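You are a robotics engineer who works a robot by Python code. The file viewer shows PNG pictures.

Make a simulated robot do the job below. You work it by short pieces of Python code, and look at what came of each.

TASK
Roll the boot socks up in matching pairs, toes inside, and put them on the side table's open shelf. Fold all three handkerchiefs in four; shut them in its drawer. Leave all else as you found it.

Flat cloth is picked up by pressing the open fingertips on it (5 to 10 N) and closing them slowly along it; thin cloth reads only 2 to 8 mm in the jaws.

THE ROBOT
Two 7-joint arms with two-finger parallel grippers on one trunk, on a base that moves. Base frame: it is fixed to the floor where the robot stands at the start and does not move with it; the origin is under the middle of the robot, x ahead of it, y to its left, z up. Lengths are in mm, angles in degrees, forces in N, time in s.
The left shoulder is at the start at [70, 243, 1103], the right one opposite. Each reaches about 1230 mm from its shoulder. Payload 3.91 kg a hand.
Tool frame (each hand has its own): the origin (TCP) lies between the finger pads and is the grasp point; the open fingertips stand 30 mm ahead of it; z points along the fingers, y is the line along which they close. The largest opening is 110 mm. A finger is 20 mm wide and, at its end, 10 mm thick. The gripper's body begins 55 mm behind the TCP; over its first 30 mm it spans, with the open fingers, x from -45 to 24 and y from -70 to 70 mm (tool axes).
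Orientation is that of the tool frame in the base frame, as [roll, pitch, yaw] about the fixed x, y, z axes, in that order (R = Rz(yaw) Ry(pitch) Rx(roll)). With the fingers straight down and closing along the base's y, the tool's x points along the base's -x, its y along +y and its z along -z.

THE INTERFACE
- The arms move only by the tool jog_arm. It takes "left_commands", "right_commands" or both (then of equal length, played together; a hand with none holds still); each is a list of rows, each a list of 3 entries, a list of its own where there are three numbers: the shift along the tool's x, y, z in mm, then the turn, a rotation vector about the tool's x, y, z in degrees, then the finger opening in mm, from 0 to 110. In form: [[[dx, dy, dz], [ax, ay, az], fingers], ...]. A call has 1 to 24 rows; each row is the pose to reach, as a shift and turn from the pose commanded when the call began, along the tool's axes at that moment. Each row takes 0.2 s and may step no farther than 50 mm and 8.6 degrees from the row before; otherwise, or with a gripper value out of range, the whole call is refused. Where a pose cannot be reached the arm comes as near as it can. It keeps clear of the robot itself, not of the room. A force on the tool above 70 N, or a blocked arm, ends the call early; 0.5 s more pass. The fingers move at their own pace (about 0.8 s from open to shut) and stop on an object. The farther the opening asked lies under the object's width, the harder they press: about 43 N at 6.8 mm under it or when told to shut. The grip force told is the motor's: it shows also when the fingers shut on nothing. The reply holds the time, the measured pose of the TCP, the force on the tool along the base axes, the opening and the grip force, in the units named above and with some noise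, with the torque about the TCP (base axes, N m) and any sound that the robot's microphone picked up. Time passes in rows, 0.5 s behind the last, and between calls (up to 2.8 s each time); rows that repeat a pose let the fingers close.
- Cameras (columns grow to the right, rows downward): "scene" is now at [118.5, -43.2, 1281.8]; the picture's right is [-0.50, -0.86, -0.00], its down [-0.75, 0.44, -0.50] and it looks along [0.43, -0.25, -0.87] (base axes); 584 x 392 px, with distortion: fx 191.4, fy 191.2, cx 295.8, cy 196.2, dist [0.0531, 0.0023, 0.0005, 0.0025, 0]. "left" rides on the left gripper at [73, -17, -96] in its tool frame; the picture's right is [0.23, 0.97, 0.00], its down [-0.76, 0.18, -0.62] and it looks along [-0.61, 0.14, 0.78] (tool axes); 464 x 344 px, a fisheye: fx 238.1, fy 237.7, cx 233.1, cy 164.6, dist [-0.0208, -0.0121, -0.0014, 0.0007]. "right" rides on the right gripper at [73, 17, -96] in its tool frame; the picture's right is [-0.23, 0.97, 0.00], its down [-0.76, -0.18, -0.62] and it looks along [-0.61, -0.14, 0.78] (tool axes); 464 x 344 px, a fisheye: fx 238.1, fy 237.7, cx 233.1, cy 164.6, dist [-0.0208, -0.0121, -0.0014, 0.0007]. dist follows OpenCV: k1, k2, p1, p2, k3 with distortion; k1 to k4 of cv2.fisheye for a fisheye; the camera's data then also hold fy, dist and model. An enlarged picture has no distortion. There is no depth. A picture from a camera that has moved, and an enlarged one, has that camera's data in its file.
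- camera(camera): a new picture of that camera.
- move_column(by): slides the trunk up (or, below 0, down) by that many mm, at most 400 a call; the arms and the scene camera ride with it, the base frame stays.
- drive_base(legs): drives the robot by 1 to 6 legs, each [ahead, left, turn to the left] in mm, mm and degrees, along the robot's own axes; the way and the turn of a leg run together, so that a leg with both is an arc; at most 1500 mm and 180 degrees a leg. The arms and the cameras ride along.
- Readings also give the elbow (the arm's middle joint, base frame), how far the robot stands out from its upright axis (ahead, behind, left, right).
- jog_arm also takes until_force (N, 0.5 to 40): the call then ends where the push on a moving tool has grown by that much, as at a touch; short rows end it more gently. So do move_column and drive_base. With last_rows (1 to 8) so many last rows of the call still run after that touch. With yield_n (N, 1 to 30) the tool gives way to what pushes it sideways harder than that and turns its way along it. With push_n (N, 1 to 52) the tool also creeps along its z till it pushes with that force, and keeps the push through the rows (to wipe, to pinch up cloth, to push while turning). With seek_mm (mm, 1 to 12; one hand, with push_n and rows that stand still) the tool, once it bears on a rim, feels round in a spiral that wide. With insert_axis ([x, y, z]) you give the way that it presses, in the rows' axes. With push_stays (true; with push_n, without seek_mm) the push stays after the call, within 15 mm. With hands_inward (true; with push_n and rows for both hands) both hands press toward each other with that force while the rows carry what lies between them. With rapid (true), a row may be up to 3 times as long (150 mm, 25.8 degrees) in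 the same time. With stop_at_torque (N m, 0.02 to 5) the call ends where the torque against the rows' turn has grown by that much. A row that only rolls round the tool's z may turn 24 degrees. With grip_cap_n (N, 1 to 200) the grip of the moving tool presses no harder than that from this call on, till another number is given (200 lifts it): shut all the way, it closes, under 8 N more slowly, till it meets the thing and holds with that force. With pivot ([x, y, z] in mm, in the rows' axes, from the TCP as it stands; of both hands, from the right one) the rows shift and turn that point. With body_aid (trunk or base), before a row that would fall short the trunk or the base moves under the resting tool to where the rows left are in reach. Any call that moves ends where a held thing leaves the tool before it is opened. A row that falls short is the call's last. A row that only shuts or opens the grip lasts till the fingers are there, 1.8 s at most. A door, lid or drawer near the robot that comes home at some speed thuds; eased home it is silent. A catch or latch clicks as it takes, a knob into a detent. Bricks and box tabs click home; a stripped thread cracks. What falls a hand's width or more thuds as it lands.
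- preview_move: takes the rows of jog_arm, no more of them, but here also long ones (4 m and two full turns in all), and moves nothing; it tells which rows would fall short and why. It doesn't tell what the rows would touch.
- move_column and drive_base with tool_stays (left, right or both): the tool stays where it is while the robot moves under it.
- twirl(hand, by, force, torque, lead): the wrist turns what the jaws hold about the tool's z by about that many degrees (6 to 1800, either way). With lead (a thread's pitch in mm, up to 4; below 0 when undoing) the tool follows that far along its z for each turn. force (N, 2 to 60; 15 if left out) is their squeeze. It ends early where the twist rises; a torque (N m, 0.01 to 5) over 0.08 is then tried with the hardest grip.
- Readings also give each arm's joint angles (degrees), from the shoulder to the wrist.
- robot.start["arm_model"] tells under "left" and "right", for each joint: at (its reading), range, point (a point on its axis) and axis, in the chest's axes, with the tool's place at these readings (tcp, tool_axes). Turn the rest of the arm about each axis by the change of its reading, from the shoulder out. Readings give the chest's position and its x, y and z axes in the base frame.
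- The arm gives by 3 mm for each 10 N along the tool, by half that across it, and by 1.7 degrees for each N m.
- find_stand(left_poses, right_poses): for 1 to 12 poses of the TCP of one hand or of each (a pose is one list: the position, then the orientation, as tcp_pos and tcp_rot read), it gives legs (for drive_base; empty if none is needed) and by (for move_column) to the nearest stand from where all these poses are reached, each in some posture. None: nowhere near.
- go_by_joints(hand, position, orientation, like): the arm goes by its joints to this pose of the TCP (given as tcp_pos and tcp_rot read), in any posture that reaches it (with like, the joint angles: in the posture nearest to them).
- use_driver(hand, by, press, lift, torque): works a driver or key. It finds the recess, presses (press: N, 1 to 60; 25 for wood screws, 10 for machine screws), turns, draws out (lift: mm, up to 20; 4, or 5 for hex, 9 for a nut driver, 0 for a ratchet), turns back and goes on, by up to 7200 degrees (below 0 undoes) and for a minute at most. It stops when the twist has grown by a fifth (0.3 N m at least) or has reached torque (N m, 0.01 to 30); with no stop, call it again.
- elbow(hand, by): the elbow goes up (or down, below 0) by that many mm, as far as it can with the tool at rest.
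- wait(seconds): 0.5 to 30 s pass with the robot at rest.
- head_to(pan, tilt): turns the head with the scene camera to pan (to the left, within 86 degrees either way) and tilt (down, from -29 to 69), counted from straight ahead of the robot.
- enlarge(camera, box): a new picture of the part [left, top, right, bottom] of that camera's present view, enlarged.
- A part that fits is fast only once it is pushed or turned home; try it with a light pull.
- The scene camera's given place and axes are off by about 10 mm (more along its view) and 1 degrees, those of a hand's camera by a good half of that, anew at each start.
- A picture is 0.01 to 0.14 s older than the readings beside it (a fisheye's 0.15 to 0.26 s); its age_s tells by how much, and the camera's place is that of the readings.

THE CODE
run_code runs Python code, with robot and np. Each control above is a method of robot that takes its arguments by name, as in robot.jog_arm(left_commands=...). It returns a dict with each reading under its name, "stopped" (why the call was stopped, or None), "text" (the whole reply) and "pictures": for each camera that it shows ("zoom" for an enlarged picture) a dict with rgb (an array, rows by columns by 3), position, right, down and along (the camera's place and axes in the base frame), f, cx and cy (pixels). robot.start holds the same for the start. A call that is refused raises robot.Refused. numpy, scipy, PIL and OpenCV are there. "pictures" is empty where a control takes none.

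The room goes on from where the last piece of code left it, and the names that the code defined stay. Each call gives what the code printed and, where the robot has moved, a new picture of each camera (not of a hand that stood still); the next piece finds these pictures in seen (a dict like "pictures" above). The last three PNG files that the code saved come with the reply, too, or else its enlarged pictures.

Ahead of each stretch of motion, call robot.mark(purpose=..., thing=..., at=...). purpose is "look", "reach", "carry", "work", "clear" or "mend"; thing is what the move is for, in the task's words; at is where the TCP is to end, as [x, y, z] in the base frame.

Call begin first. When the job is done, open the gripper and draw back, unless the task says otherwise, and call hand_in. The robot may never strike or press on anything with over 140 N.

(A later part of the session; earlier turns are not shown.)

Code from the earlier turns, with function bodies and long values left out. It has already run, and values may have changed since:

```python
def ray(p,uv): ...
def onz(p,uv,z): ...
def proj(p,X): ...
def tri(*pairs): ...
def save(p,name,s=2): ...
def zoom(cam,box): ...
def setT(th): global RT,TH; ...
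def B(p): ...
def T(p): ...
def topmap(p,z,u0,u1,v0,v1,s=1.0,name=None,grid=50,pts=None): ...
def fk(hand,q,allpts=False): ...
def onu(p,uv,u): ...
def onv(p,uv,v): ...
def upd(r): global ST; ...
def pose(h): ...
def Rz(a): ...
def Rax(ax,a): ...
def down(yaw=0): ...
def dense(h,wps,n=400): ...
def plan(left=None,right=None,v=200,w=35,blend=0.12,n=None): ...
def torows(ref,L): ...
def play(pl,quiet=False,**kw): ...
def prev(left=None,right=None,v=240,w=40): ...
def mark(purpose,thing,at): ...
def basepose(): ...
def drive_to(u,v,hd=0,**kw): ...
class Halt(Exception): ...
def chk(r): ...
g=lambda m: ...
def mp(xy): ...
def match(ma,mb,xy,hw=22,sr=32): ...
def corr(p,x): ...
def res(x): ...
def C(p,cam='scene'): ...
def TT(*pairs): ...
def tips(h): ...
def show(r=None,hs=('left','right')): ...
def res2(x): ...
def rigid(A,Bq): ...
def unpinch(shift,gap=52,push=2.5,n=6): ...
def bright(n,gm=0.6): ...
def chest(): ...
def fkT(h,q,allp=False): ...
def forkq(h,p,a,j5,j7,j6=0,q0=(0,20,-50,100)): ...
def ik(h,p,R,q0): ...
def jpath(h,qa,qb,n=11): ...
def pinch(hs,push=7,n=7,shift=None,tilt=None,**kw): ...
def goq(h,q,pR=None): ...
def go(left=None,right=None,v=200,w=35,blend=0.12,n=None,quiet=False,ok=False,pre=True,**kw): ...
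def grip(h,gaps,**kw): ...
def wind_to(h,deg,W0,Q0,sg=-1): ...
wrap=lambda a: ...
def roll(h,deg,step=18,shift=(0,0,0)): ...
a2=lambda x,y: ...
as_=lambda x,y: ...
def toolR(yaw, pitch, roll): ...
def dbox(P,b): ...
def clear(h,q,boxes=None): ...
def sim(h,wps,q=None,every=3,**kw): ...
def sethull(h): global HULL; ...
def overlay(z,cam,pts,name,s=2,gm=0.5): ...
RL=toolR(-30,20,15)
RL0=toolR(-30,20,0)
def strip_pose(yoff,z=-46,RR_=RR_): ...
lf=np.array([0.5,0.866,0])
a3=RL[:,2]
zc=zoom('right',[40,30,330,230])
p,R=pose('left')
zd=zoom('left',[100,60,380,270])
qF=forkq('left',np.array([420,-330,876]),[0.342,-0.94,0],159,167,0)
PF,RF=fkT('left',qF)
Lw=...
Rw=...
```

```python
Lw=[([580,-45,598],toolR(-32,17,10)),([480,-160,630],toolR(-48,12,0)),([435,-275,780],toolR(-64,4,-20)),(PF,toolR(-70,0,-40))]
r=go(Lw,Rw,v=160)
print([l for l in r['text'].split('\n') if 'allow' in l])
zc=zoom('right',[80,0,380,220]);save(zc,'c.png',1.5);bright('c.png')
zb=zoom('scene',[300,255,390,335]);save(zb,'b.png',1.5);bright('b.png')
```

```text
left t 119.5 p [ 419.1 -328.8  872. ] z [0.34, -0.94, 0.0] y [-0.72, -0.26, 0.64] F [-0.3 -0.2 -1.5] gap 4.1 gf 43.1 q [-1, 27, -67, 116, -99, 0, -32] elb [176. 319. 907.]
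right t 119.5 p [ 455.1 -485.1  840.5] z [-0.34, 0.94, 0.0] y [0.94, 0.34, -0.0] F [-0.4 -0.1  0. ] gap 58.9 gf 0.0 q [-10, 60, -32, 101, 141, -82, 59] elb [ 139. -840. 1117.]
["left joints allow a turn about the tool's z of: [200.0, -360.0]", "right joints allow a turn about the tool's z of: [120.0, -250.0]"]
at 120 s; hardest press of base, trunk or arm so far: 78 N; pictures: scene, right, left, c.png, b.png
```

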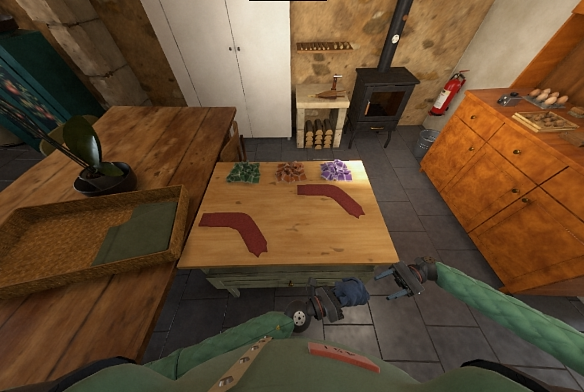

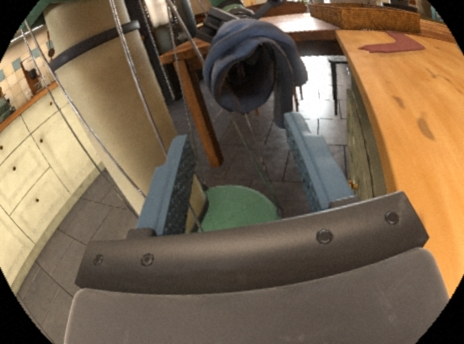

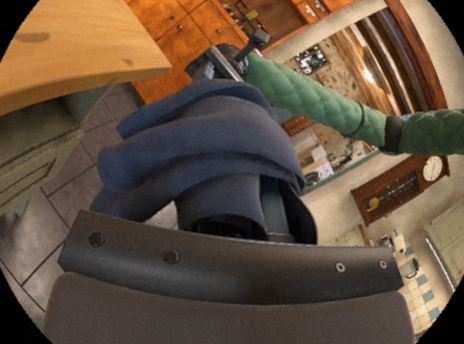

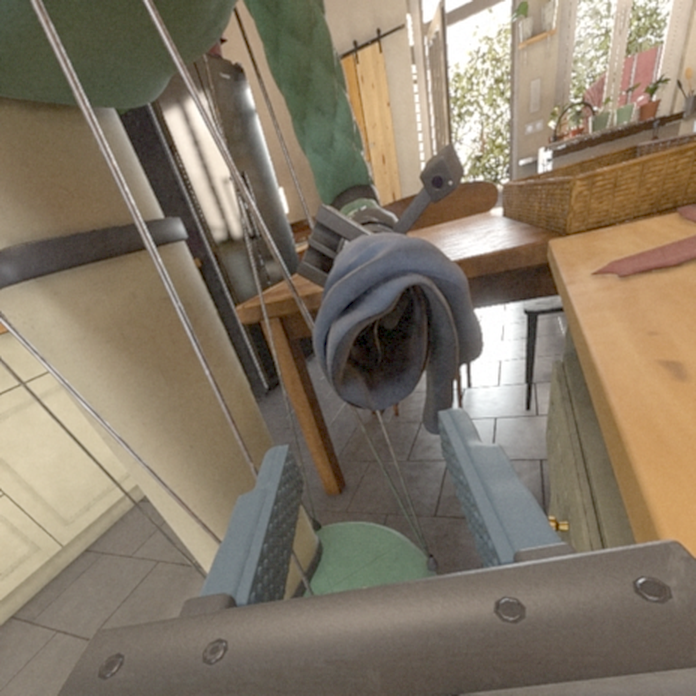

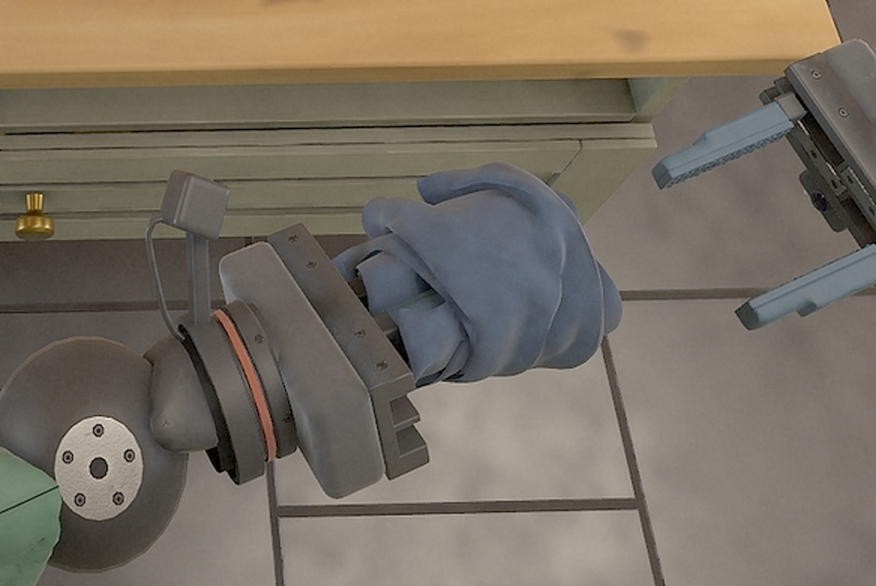

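```python
mark('mend','blue boot socks',PF)
def views(rb=(80,0,380,220),sb=(300,255,390,335)):
    global zc,zb
    zc=zoom('right',list(rb));save(zc,'c.png',1.5);bright('c.png')
    zb=zoom('scene',list(sb));save(zb,'b.png',1.5);bright('b.png')
r=roll('left',-277,step=22)
views()
```

```text
left t 123.5 p [ 417.9 -328.7  871.7] z [0.34, -0.94, 0.0] y [-0.69, -0.25, -0.68] F [-0.2 -0.4 -1.5] gap 4.1 gf 43.0 q [-1, 27, -68, 116, 50, 0, 96] elb [179. 322. 908.]
["left joints allow a turn about the tool's z of: [360.0, -190.0]"]
at 124 s; hardest press of base, trunk or arm so far: 78 N; pictures: scene, left, c.png, b.png
```

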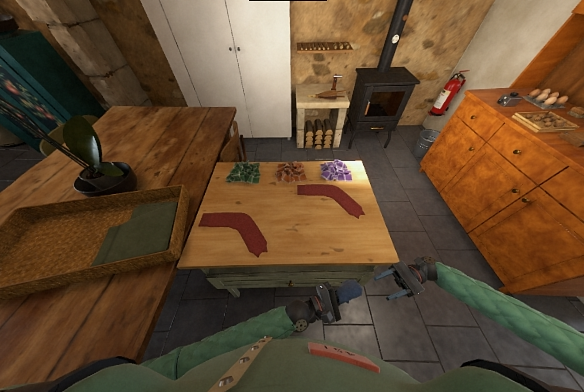

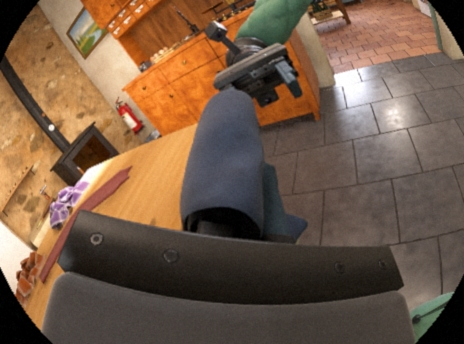

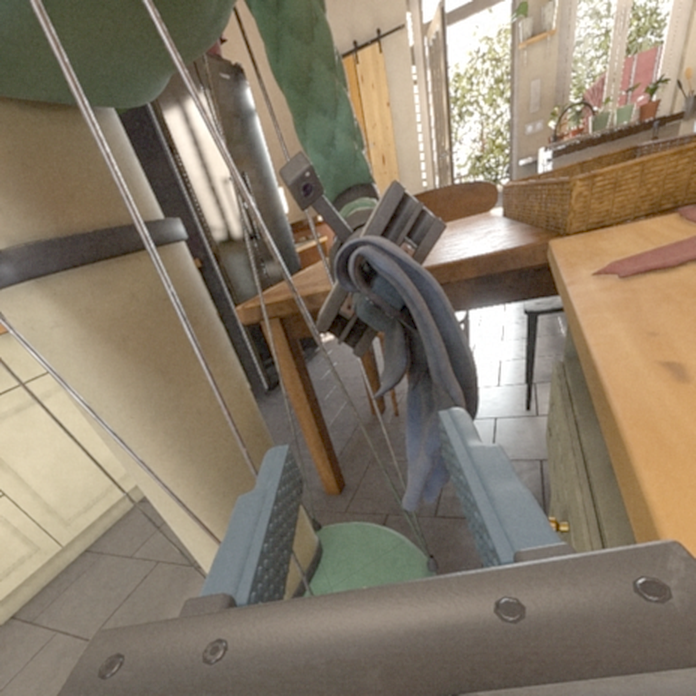

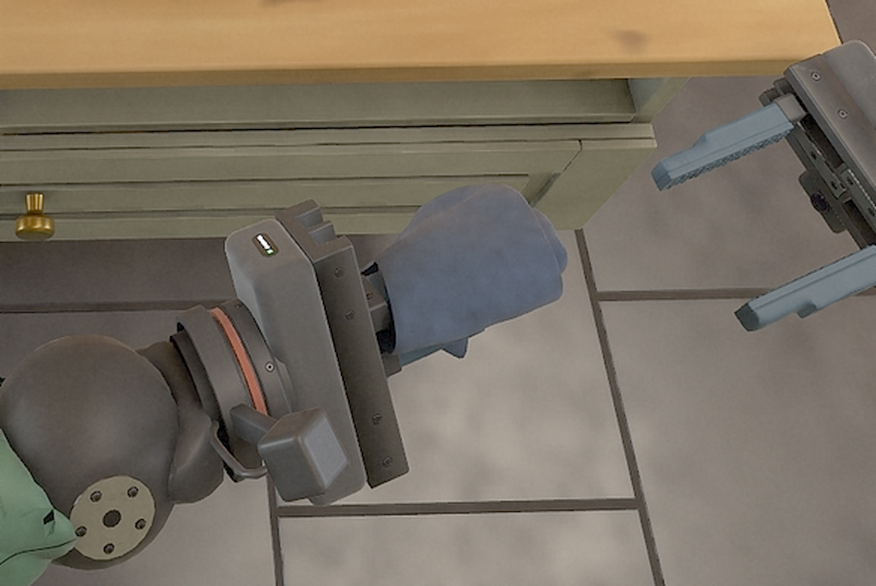

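```python
zc=zoom('right',[190,10,330,170]);p,R=pose('left')
overlay(zc,'right',[p+R@q for q in ([0,0,30],[0,0,-50])]+[p+R@[0,0,20]+[0,0,-d] for d in (25,50,75,100,150)],'c.png',s=2,gm=0.6)
```

```text
at 126 s; hardest press of base, trunk or arm so far: 78 N; pictures: c.png
```

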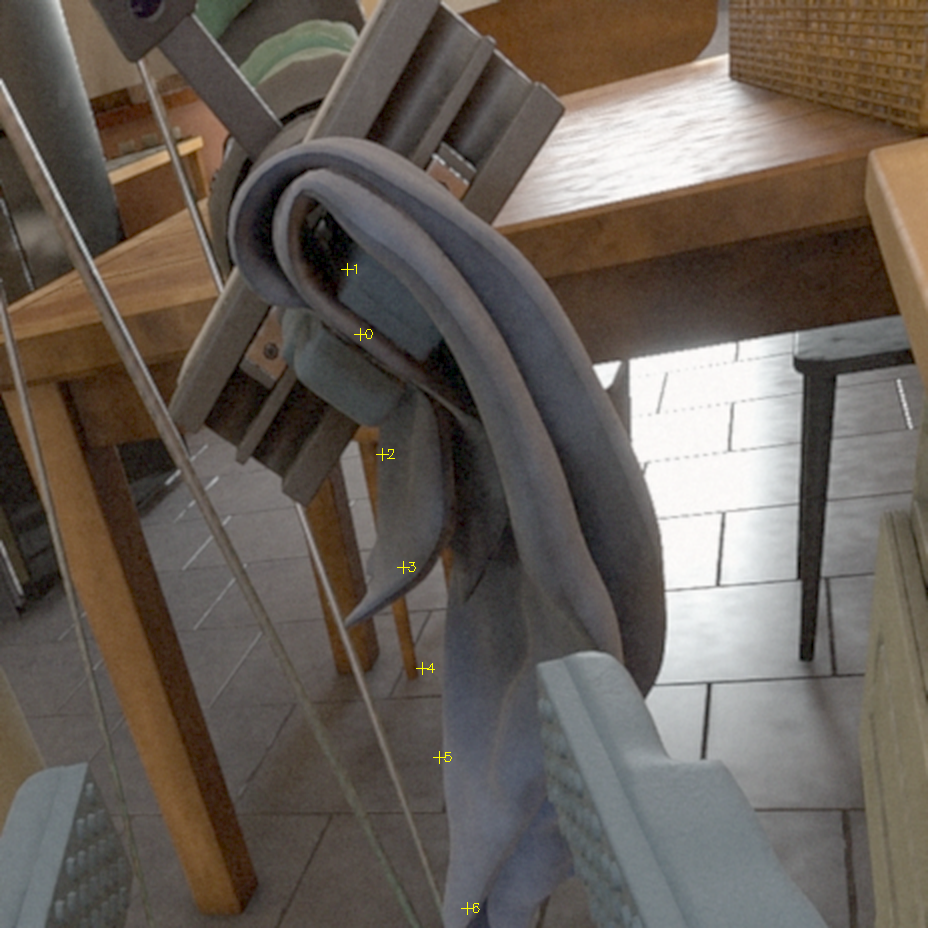

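```python
RG=toolR(98,0,0);pg=np.array([444,-316,784.])
Rw=[(pg-RG[:,2]*95+[0,0,5],RG,80),(pg,RG,80)]
sethull('right');sim('right',Rw)
mark('mend','blue boot socks',pg)
r=go(right=Rw,v=110)
views((60,0,400,240))
```

```text
0 [ 455. -478.  835.] [-11, 59, -32, 100, 141, -82, 59] elb [ 138. -835. 1110.] [(29, 'hand', 'top'), (33, 'wrist', 'top')] err 0.0
3 [ 453. -388.  791.] [-13, 52, -34, 101, 138, -69, 59] elb [ 115. -791. 1055.] [(13, 'hand', 'top'), (15, 'wrist', 'top')] err 0.0
6 [ 444. -316.  784.] [-11, 47, -37, 104, 134, -63, 62] elb [ 114. -762. 1023.] [(24, 'hand', 'top'), (26, 'wrist', 'top')] err 0.0
right t 128.4 p [ 444.7 -316.7  783.8] z [-0.14, 0.99, -0.0] y [0.99, 0.14, 0.01] F [-0.1 -0.1 -0.1] gap 78.5 gf 0.1 q [-12, 47, -36, 104, 133, -63, 62] elb [ 111. -762. 1022.]
at 128 s; hardest press of base, trunk or arm so far: 78 N; pictures: scene, right, c.png, b.png
```

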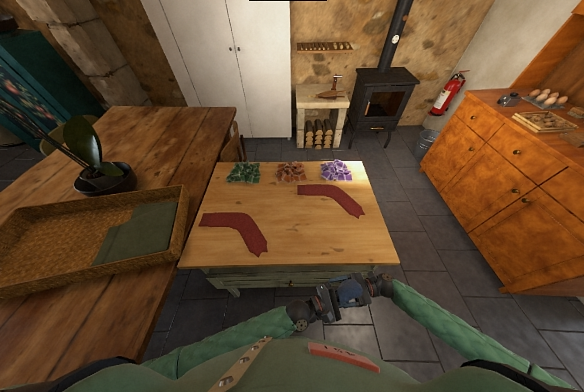

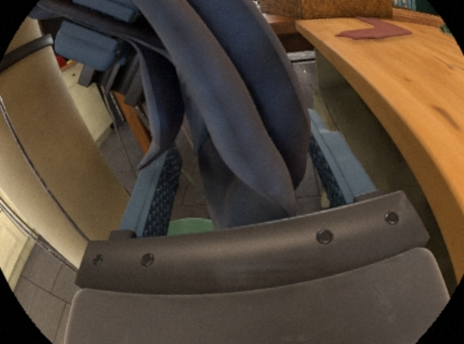

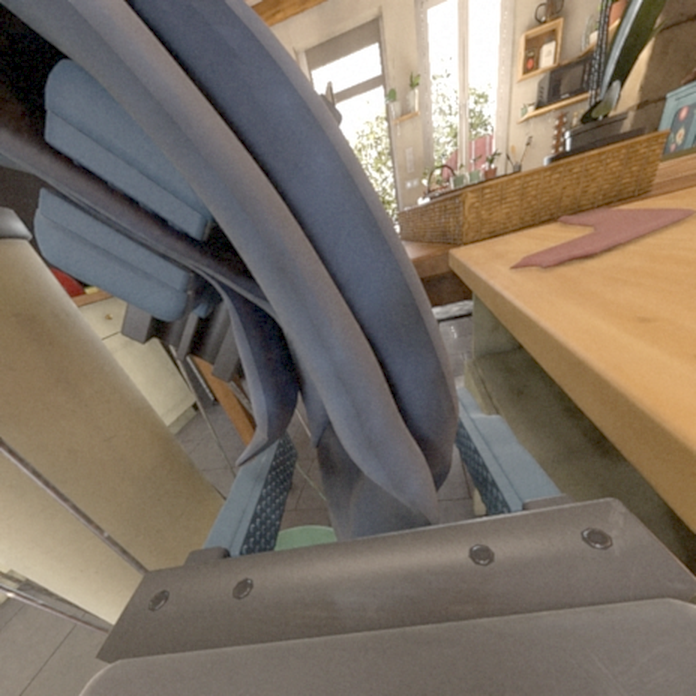

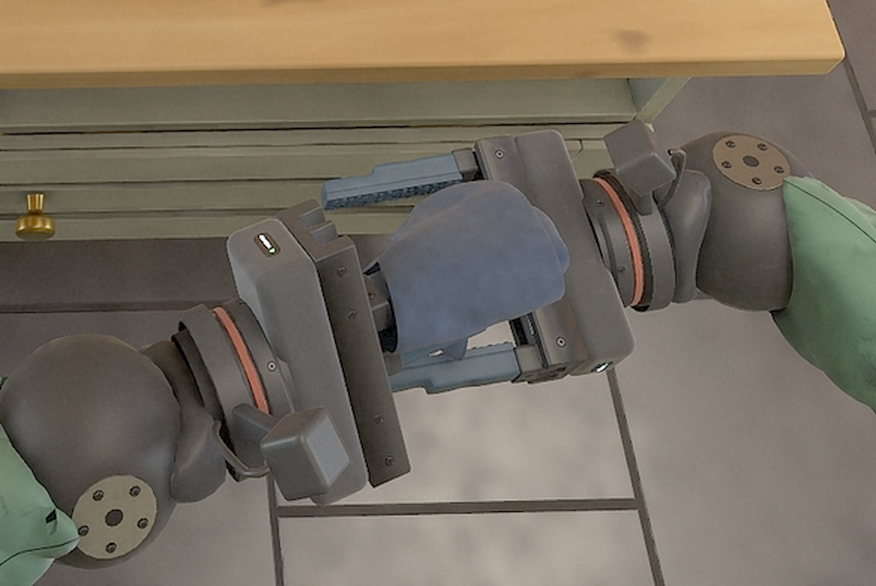

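```python
r=grip('right',[45,15,0,0])
pl_,Rl=pose('left')
Ll=[(pl_,Rl,13)]*3+[(pl_,Rl,13)]*6
Lr=[(pg,RG,0)]*3+[(pg+[0,0,-d],RG,0) for d in (3,9,16,23,28,30)]
r=play({'left':Ll,'right':Lr});chk(r)
views((20,0,330,200))
```

```text
left t 130.3 p [ 418.8 -328.3  871.2] z [0.34, -0.94, 0.0] y [-0.69, -0.25, -0.68] F [-0.1 -0.2 -1.7] gap 4.1 gf 43.1 q [-1, 27, -68, 116, 50, 0, 96] elb [179. 321. 908.]
right t 130.3 p [ 443.7 -316.5  783.4] z [-0.13, 0.99, 0.0] y [0.99, 0.13, 0.0] F [-0.3 -0.1  0. ] gap 4.3 gf 43.0 q [-12, 48, -37, 104, 134, -62, 62] elb [ 113. -764. 1024.]
left t 132.4 p [ 418.6 -328.1  870.5] z [0.34, -0.94, 0.0] y [-0.69, -0.25, -0.68] F [-0.1 -0.4 -4.1] gap 12.9 gf 0.0 q [-1, 27, -68, 116, 50, 0, 96] elb [180. 321. 908.]
right t 132.4 p [ 444.4 -315.9  754.6] z [-0.14, 0.99, -0.01] y [0.99, 0.14, -0.0] F [-0.2  0.   2.7] gap 4.3 gf 42.4 q [-11, 46, -38, 100, 133, -64, 60] elb [ 116. -751. 1011.]
at 133 s; hardest press of base, trunk or arm so far: 78 N; pictures: scene, right, left, c.png, b.png
```

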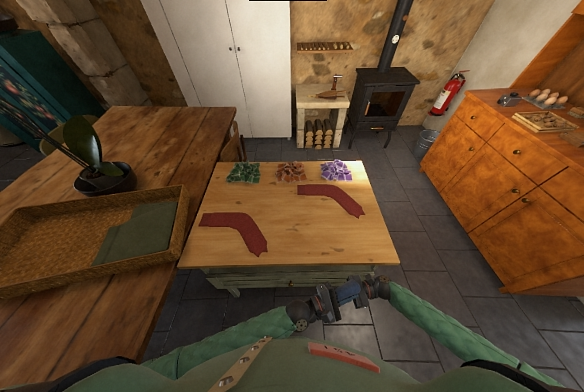

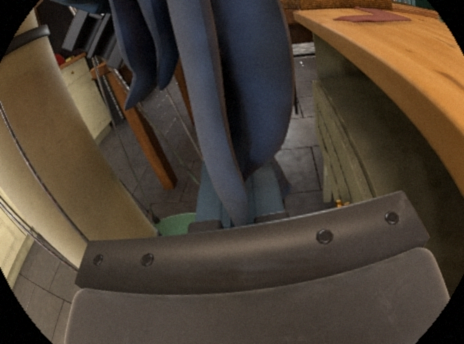

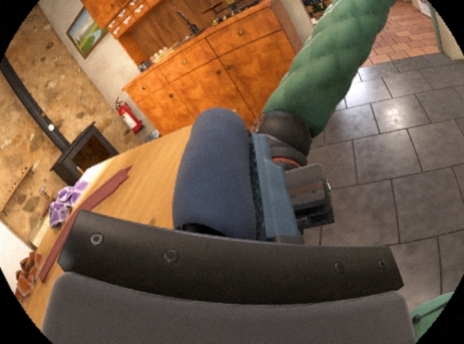

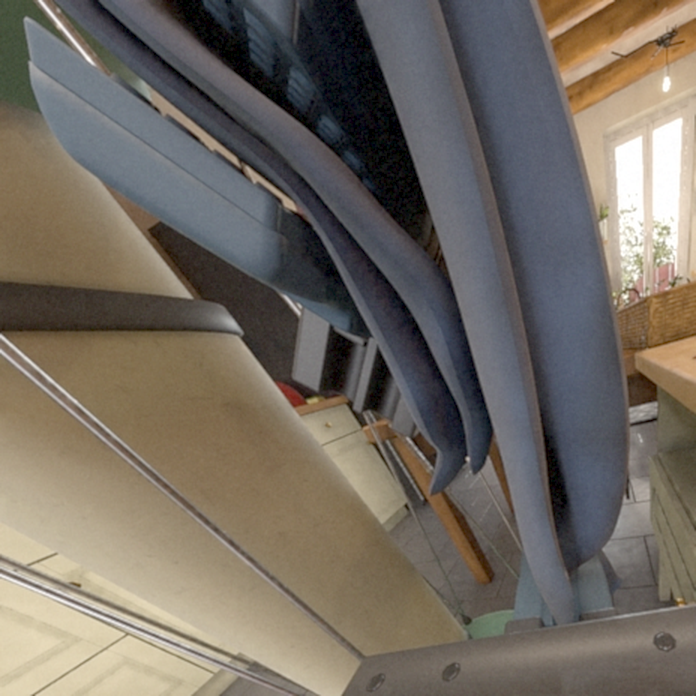

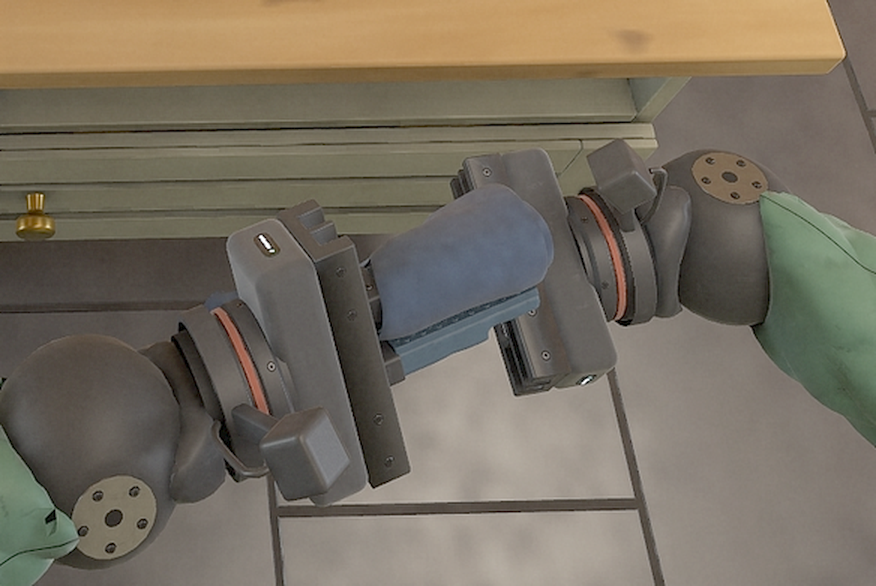

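```python
nF=np.array([0.94,0.342,0]);aF=np.array([0.342,-0.94,0]);up=np.array([0,0,1.])
pl_,Rl=pose('left');Lw=[];Rw=[]
for t in (0.1,0.35,0.6,0.8,1.0):
    ph=np.radians(15+92*t);rad=112+24*t
    Lw.append((pl_,Rl@Rz(-115*t),0))
    Rw.append((pl_-3*aF+rad*(np.sin(ph)*nF-np.cos(ph)*up),toolR(98+10*t,0,-65*t),0))
sethull('right');sim('right',Rw,every=1,w=45)
```

```text
0 [ 450. -314.  758.] [-10, 45, -38, 100, 133, -65, 59] elb [ 120. -747. 1009.] [(19, 'hand', 'top'), (19, 'wrist', 'top')] err 0.0
1 [ 464. -308.  767.] [-9, 44, -37, 100, 132, -66, 55] elb [ 127. -741. 1003.] [(-1, 'hand', 'top'), (2, 'wrist', 'top')] err 0.0
2 [ 484. -301.  780.] [-7, 43, -36, 100, 130, -67, 50] elb [ 139. -733.  995.] [(-22, 'wrist', 'top'), (-17, 'fore', 'top')] err 0.0
3 [ 502. -295.  795.] [-6, 42, -35, 100, 129, -69, 45] elb [ 149. -726.  988.] [(-37, 'wrist', 'top'), (-32, 'fore', 'top')] err 0.0
4 [ 517. -289.  813.] [-5, 41, -34, 101, 128, -70, 40] elb [ 159. -721.  984.] [(-23, 'wrist', 'top'), (-18, 'fore', 'top')] err 0.0
5 [ 529. -285.  835.] [-4, 41, -33, 103, 127, -71, 35] elb [ 167. -718.  981.] [(-1, 'wrist', 'top'), (4, 'fore', 'top')] err 0.0
6 [ 536. -282.  859.] [-3, 40, -32, 105, 126, -72, 30] elb [ 172. -716.  980.] [(16, 'hand', 'top'), (23, 'wrist', 'top')] err 0.0
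7 [ 540. -281.  885.] [-3, 40, -30, 107, 125, -73, 25] elb [ 175. -717.  981.] [(32, 'hand', 'top'), (50, 'wrist', 'top')] err 0.0
8 [ 540. -281.  904.] [-3, 41, -29, 109, 125, -74, 21] elb [ 175. -718.  982.] [(50, 'hand', 'top'), (69, 'wrist', 'top')] err 0.0
9 [ 540. -281.  910.] [-3, 41, -29, 109, 125, -74, 20] elb [ 175. -718.  982.] [(56, 'hand', 'top'), (75, 'wrist', 'top')] err 0.0
at 133 s; hardest press of base, trunk or arm so far: 78 N; pictures: none, as the robot has not moved
```

```python
Lw=[];Rw=[]
for t,dz in ((0.03,10),(0.1,75),(0.35,85),(0.6,65),(0.8,35),(1.0,0)):
    ph=np.radians(13+94*t);rad=111+25*t;c=pl_+up*dz
    Lw.append((c,Rl@Rz(-115*t),0))
    Rw.append((c-3*aF+rad*(np.sin(ph)*nF-np.cos(ph)*up),toolR(98+10*t,0,-65*t),0))
sethull('right');sim('right',Rw,every=1,w=45)
r=grip('left',[0,0])
r=go(Lw,Rw,v=120,w=40)
views((20,0,400,260),(295,245,385,325))
```

```text
0 [ 445. -315.  764.] [-11, 46, -38, 101, 133, -64, 60] elb [ 116. -752. 1014.] [(24, 'hand', 'top'), (24, 'wrist', 'top')] err 0.0
1 [ 450. -314.  792.] [-11, 47, -37, 104, 133, -63, 60] elb [ 117. -761. 1023.] [(16, 'hand', 'top'), (19, 'wrist', 'top')] err 0.0
2 [ 460. -310.  826.] [-11, 48, -35, 108, 133, -62, 59] elb [ 122. -768. 1030.] [(21, 'wrist', 'top'), (26, 'fore', 'top')] err 0.0
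3 [ 475. -304.  851.] [-9, 48, -34, 110, 132, -63, 57] elb [ 131. -768. 1029.] [(28, 'wrist', 'top'), (33, 'fore', 'top')] err 0.0
4 [ 494. -297.  868.] [-7, 47, -33, 110, 131, -64, 53] elb [ 143. -760. 1020.] [(35, 'wrist', 'top'), (40, 'fore', 'top')] err 0.0
5 [ 512. -291.  881.] [-5, 45, -33, 110, 129, -66, 47] elb [ 155. -750. 1010.] [(45, 'wrist', 'top'), (50, 'fore', 'top')] err 0.0
6 [ 526. -286.  890.] [-4, 44, -32, 109, 128, -68, 41] elb [ 165. -740. 1000.] [(55, 'wrist', 'top'), (59, 'hand', 'top')] err 0.0
7 [ 535. -283.  898.] [-3, 42, -31, 109, 127, -70, 34] elb [ 172. -731.  992.] [(51, 'hand', 'top'), (62, 'wrist', 'top')] err 0.0
8 [ 540. -281.  904.] [-3, 41, -30, 109, 126, -73, 27] elb [ 175. -724.  986.] [(52, 'hand', 'top'), (69, 'wrist', 'top')] err 0.0
9 [ 540. -281.  909.] [-3, 41, -29, 109, 125, -74, 22] elb [ 175. -719.  983.] [(55, 'hand', 'top'), (74, 'wrist', 'top')] err 0.0
10 [ 540. -281.  910.] [-3, 41, -29, 109, 125, -74, 20] elb [ 175. -718.  982.] [(56, 'hand', 'top'), (75, 'wrist', 'top')] err 0.0
left t 138.4 p [ 418.4 -328.   871.3] z [0.34, -0.94, 0.0] y [-0.69, -0.25, -0.68] F [-0.1 -0.4 -3. ] gap 4.1 gf 43.1 q [-1, 27, -68, 116, 50, 0, 96] elb [179. 321. 908.]
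right t 138.4 p [ 444.3 -316.2  754.4] z [-0.14, 0.99, -0.01] y [0.99, 0.14, -0.0] F [-0.1  0.1  1.5] gap 4.3 gf 43.3 q [-11, 46, -38, 100, 133, -64, 60] elb [ 116. -751. 1011.]
left t 142.7 p [ 418.4 -328.1  870.3] z [0.34, -0.94, 0.0] y [-0.29, -0.1, 0.95] F [-0.1 -0.1 -1.6] gap 4.1 gf 43.2 q [-25, 9, -38, 116, 82, -31, 162] elb [-34. 170. 907.]
right t 142.7 p [ 540.1 -280.1  910.6] z [-0.31, 0.95, 0.0] y [0.4, 0.13, 0.91] F [-0.1 -0.1  0.2] gap 4.3 gf 42.6 q [-3, 40, -28, 110, 124, -75, 21] elb [ 173. -716.  978.]
at 143 s; hardest press of base, trunk or arm so far: 78 N; pictures: scene, right, left, c.png, b.png
```

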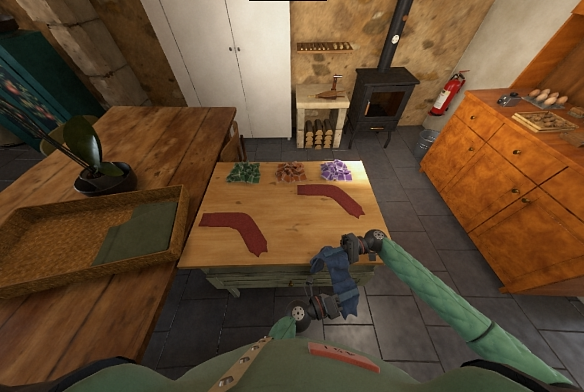

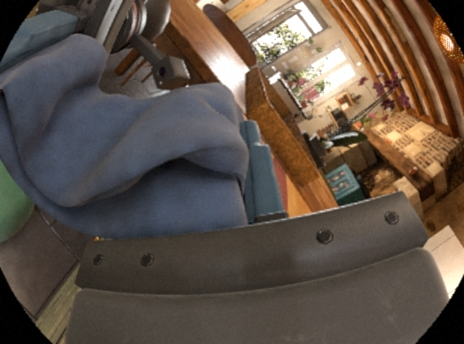

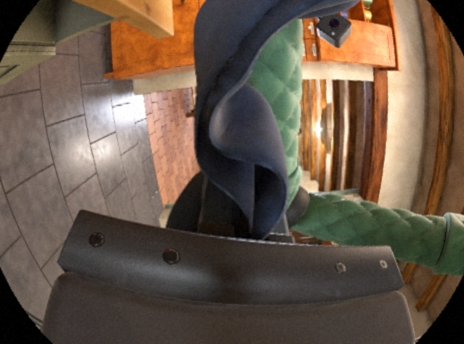

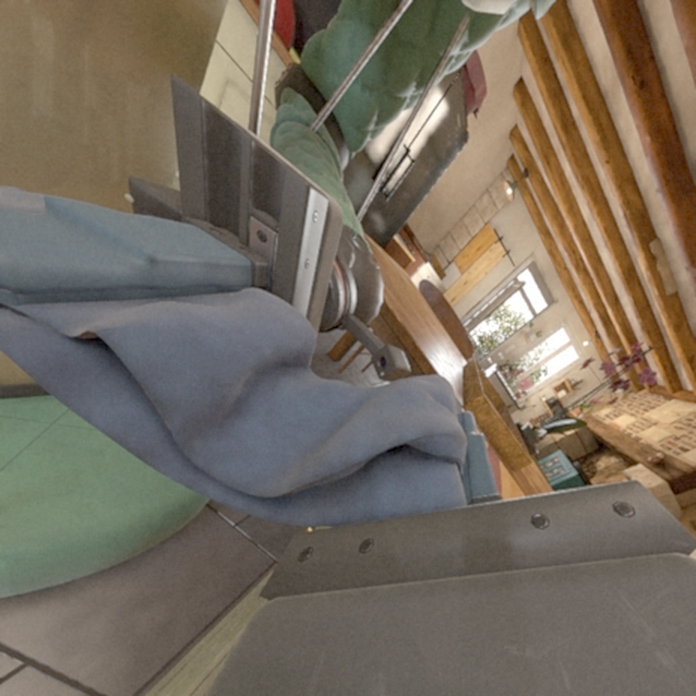

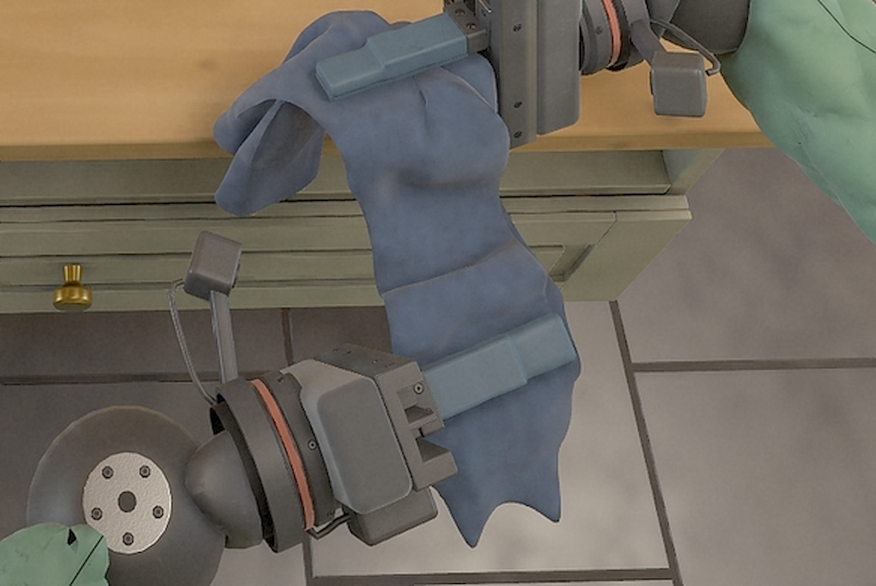

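```python
pl_,Rl=pose('left');pr_,Rr=pose('right');dd=np.cos(np.radians(17))*nF+np.sin(np.radians(17))*up
Ll=[(pl_,Rl,13)]*9
Lr=[(pr_+dd*d,Rr,0) for d in (2,6,10,15,23,31,38,43,45)]
r=play({'left':Ll,'right':Lr});chk(r)
zb=zoom('scene',[310,235,390,335]);save(zb,'b.png',2);bright('b.png')
```

```text
left t 145.1 p [ 418.3 -328.8  870.7] z [0.34, -0.94, 0.0] y [-0.3, -0.11, 0.95] F [-0.1 -0.3 -1.3] gap 13.2 gf 0.0 q [-25, 9, -38, 116, 81, -31, 162] elb [-34. 170. 906.]
right t 145.1 p [ 580.3 -266.2  924. ] z [-0.31, 0.95, 0.0] y [0.4, 0.13, 0.91] F [-0.4 -0.3  0.1] gap 4.3 gf 43.4 q [2, 38, -29, 108, 124, -75, 24] elb [ 208. -699.  968.]
at 145 s; hardest press of base, trunk or arm so far: 78 N; pictures: scene, right, left, b.png
```

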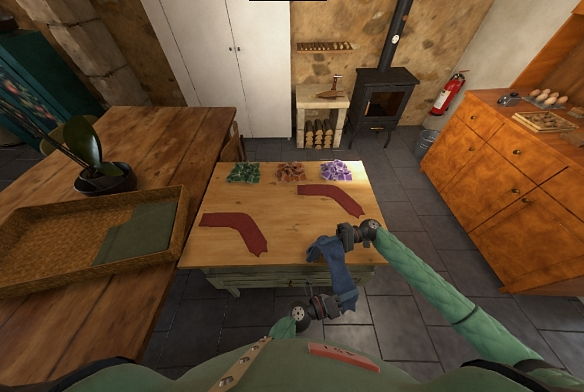

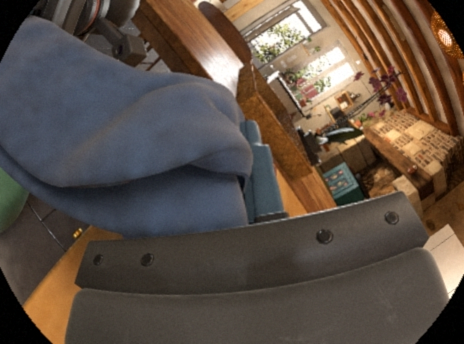

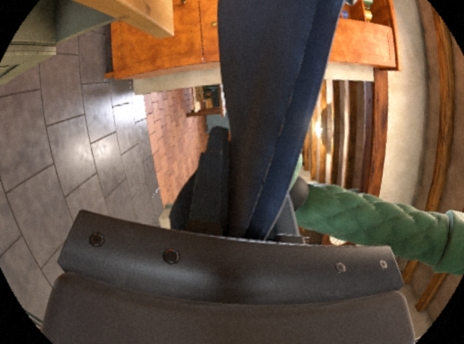

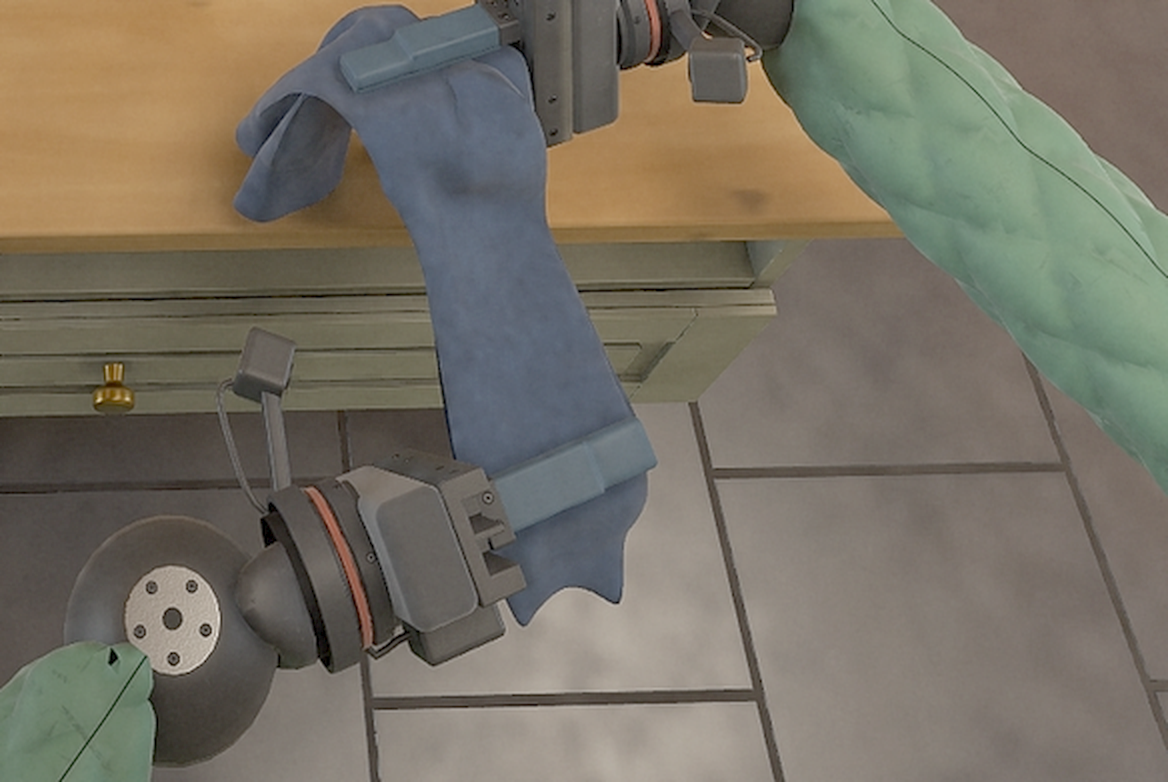

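```python
pl_,Rl=pose('left');pr_,Rr=pose('right')
Ll=[(pl_,Rl,13)]*6+[(pl_,Rl,0)]*2
Lr=[(pr_+dd*d,Rr,0) for d in (3,10,17,23,26,26,26,26)]
r=play({'left':Ll,'right':Lr});chk(r)
zb=zoom('scene',[310,235,390,335]);save(zb,'b.png',2);bright('b.png')
```

```text
left t 148.3 p [ 418.3 -328.7  870.5] z [0.34, -0.94, -0.0] y [-0.29, -0.11, 0.95] F [-0.1 -0.4 -1.2] gap 4.1 gf 42.6 q [-25, 9, -38, 116, 81, -31, 162] elb [-34. 170. 906.]
right t 148.3 p [ 603.8 -257.4  930.8] z [-0.31, 0.95, 0.0] y [0.4, 0.13, 0.91] F [-0.2  0.   0.1] gap 4.3 gf 42.6 q [5, 37, -30, 106, 124, -75, 25] elb [ 231. -691.  964.]
at 148 s; hardest press of base, trunk or arm so far: 78 N; pictures: scene, right, left, b.png
```

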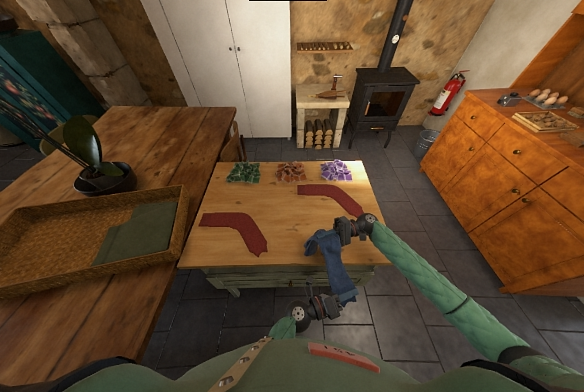

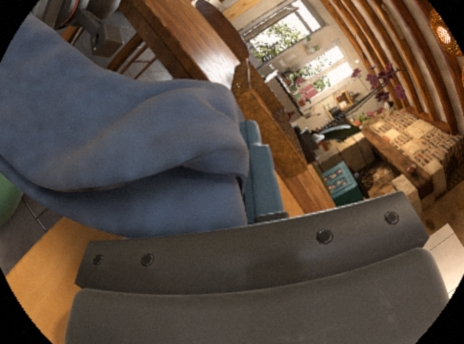

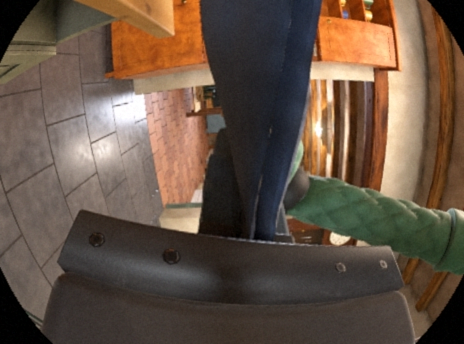

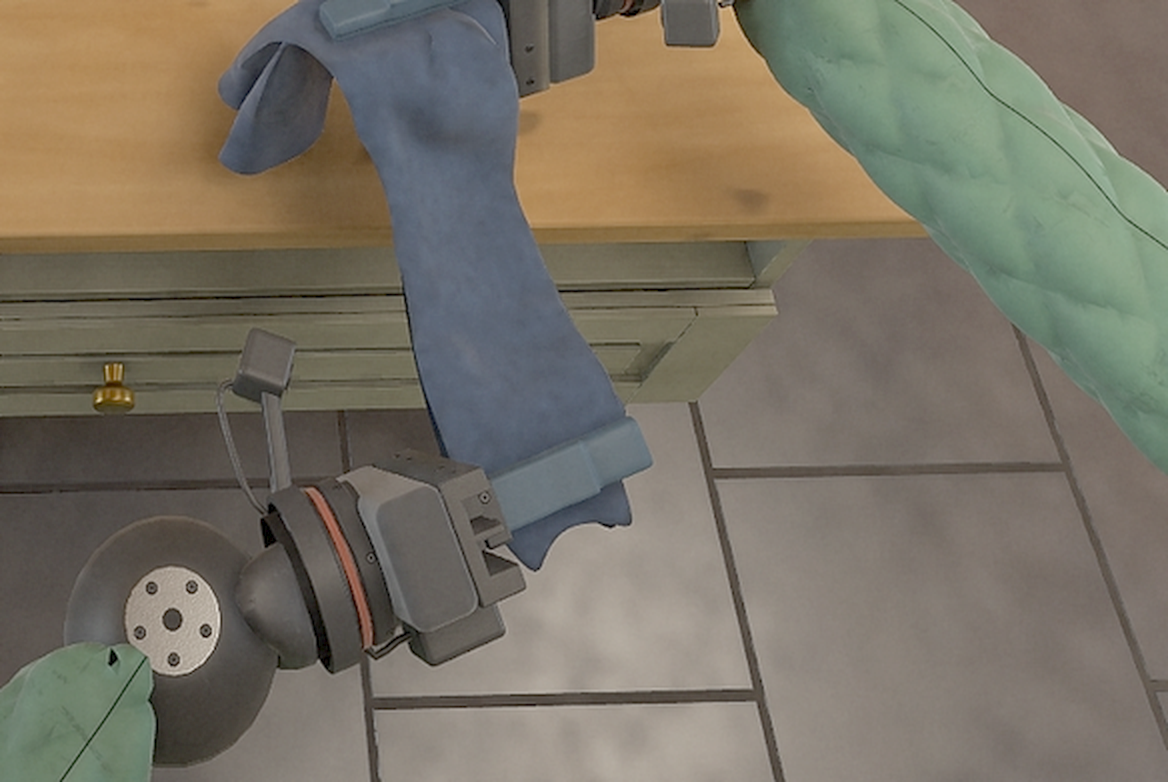

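```python
pl_,Rl=pose('left');pr_,Rr=pose('right');print(np.linalg.norm(pr_-pl_))
mark('work','blue boot socks',pl_)
n=18;w_=np.ones(n);w_[0]=w_[-1]=.5;c=np.cumsum(w_)/w_.sum()
rowsL=[[[0,0,0],[0,0,round(float(270*x),2)],0] for x in c]
Lr=[(pr_-dd*92*x+aF*10*x,toolR(108,0,-65+45*x),0) for x in c]
print(robot.preview_move(left_commands=rowsL,right_commands=torows((pr_,Rr),Lr))['text'])
r=upd(robot.jog_arm(left_commands=rowsL,right_commands=torows((pr_,Rr),Lr)));show(r);chk(r)
views((0,0,340,240),(295,245,385,325))
```

```text
207.68117391809977
every row is in reach
left t 152.4 p [ 419.2 -328.2  870.6] z [0.34, -0.94, -0.0] y [0.9, 0.32, 0.31] F [ 1.2  0.  -1. ] gap 3.9 gf 43.0 q [-11, 22, -56, 116, 87, -11, -102] elb [ 94. 281. 898.]
right t 152.4 p [ 524.1 -296.6  903.5] z [-0.31, 0.95, 0.0] y [0.89, 0.29, 0.34] F [-1.2 -0.4 -0.7] gap 4.3 gf 42.9 q [-1, 47, -36, 110, 130, -69, 59] elb [ 187. -764. 1021.]
at 153 s; hardest press of base, trunk or arm so far: 78 N; pictures: scene, right, left, c.png, b.png
```

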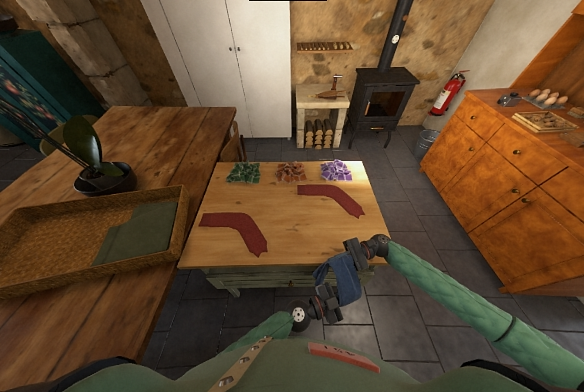

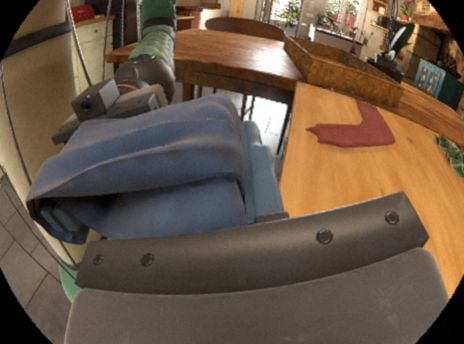

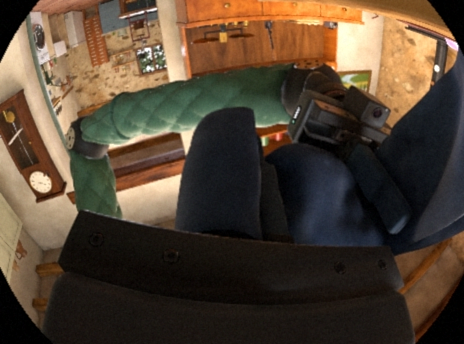

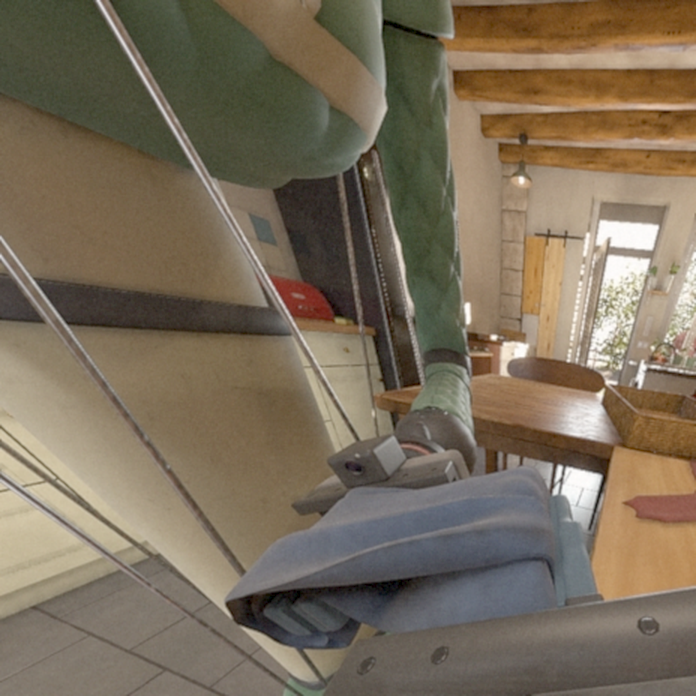

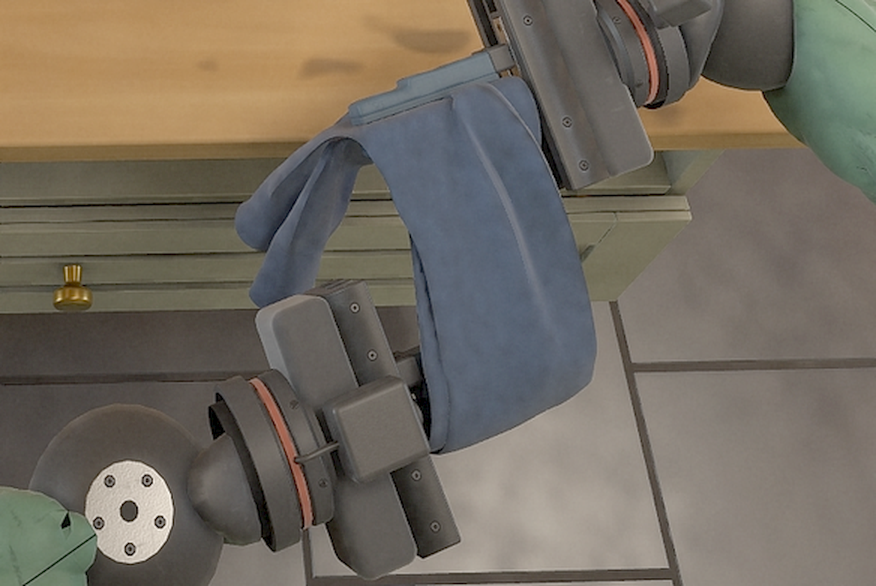

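```python
print([l for l in r['text'].split('\n') if 'allow' in l])
for tot in (100,200,300):
    print(tot,robot.preview_move(left_commands=[[[0,0,0],[0,0,tot*(i+1)/24],0] for i in range(24)])['text'])
```

```text
["left joints allow a turn about the tool's z of: [320.0, -250.0]", "right joints allow a turn about the tool's z of: [140.0, -250.0]"]
100 every row is in reach
200 every row is in reach
300 every row is in reach
at 153 s; hardest press of base, trunk or arm so far: 78 N; pictures: scene
```

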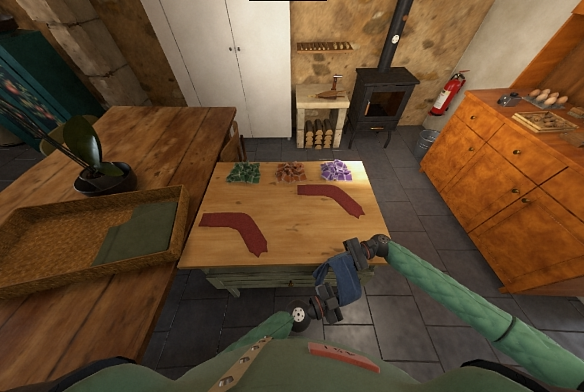

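```python
mark('clear','blue boot socks',[465,-490,850])
Rw=[([505,-304,892],toolR(108,0,-5),45),([525,-390,890],toolR(108,0,0),60),([468,-490,845],toolR(108,0,0),60)]
sethull('right');sim('right',Rw,every=2)
r=go(right=Rw,v=150)
views((140,0,360,200))
```

```text
0 [ 522. -297.  902.] [-1, 47, -36, 110, 131, -70, 60] elb [ 188. -764. 1024.] [(67, 'wrist', 'top'), (72, 'fore', 'top')] err 0.0
2 [ 512. -310.  895.] [-1, 50, -37, 110, 133, -69, 68] elb [ 185. -777. 1038.] [(60, 'wrist', 'top'), (65, 'fore', 'top')] err 0.0
4 [ 516. -364.  889.] [-2, 53, -36, 107, 137, -73, 70] elb [ 182. -801. 1065.] [(54, 'wrist', 'top'), (59, 'fore', 'top')] err 0.0
6 [ 502. -431.  872.] [-5, 57, -34, 103, 141, -77, 66] elb [ 166. -824. 1095.] [(38, 'wrist', 'top'), (43, 'fore', 'top')] err 0.0
8 [ 472. -483.  848.] [-9, 60, -33, 100, 142, -81, 60] elb [ 147. -839. 1118.] [(35, 'hand', 'top'), (42, 'wrist', 'top')] err 0.0
9 [ 468. -490.  845.] [-9, 60, -33, 100, 143, -82, 59] elb [ 145. -841. 1121.] [(37, 'hand', 'top'), (46, 'wrist', 'top')] err 0.0
right t 155.7 p [ 468.4 -490.5  845.9] z [-0.31, 0.95, -0.0] y [0.95, 0.31, -0.0] F [-0.2 -0.1  0.1] gap 60.1 gf 0.0 q [-10, 61, -33, 101, 143, -81, 59] elb [ 144. -844. 1124.]
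at 156 s; hardest press of base, trunk or arm so far: 78 N; pictures: scene, right, c.png, b.png
```

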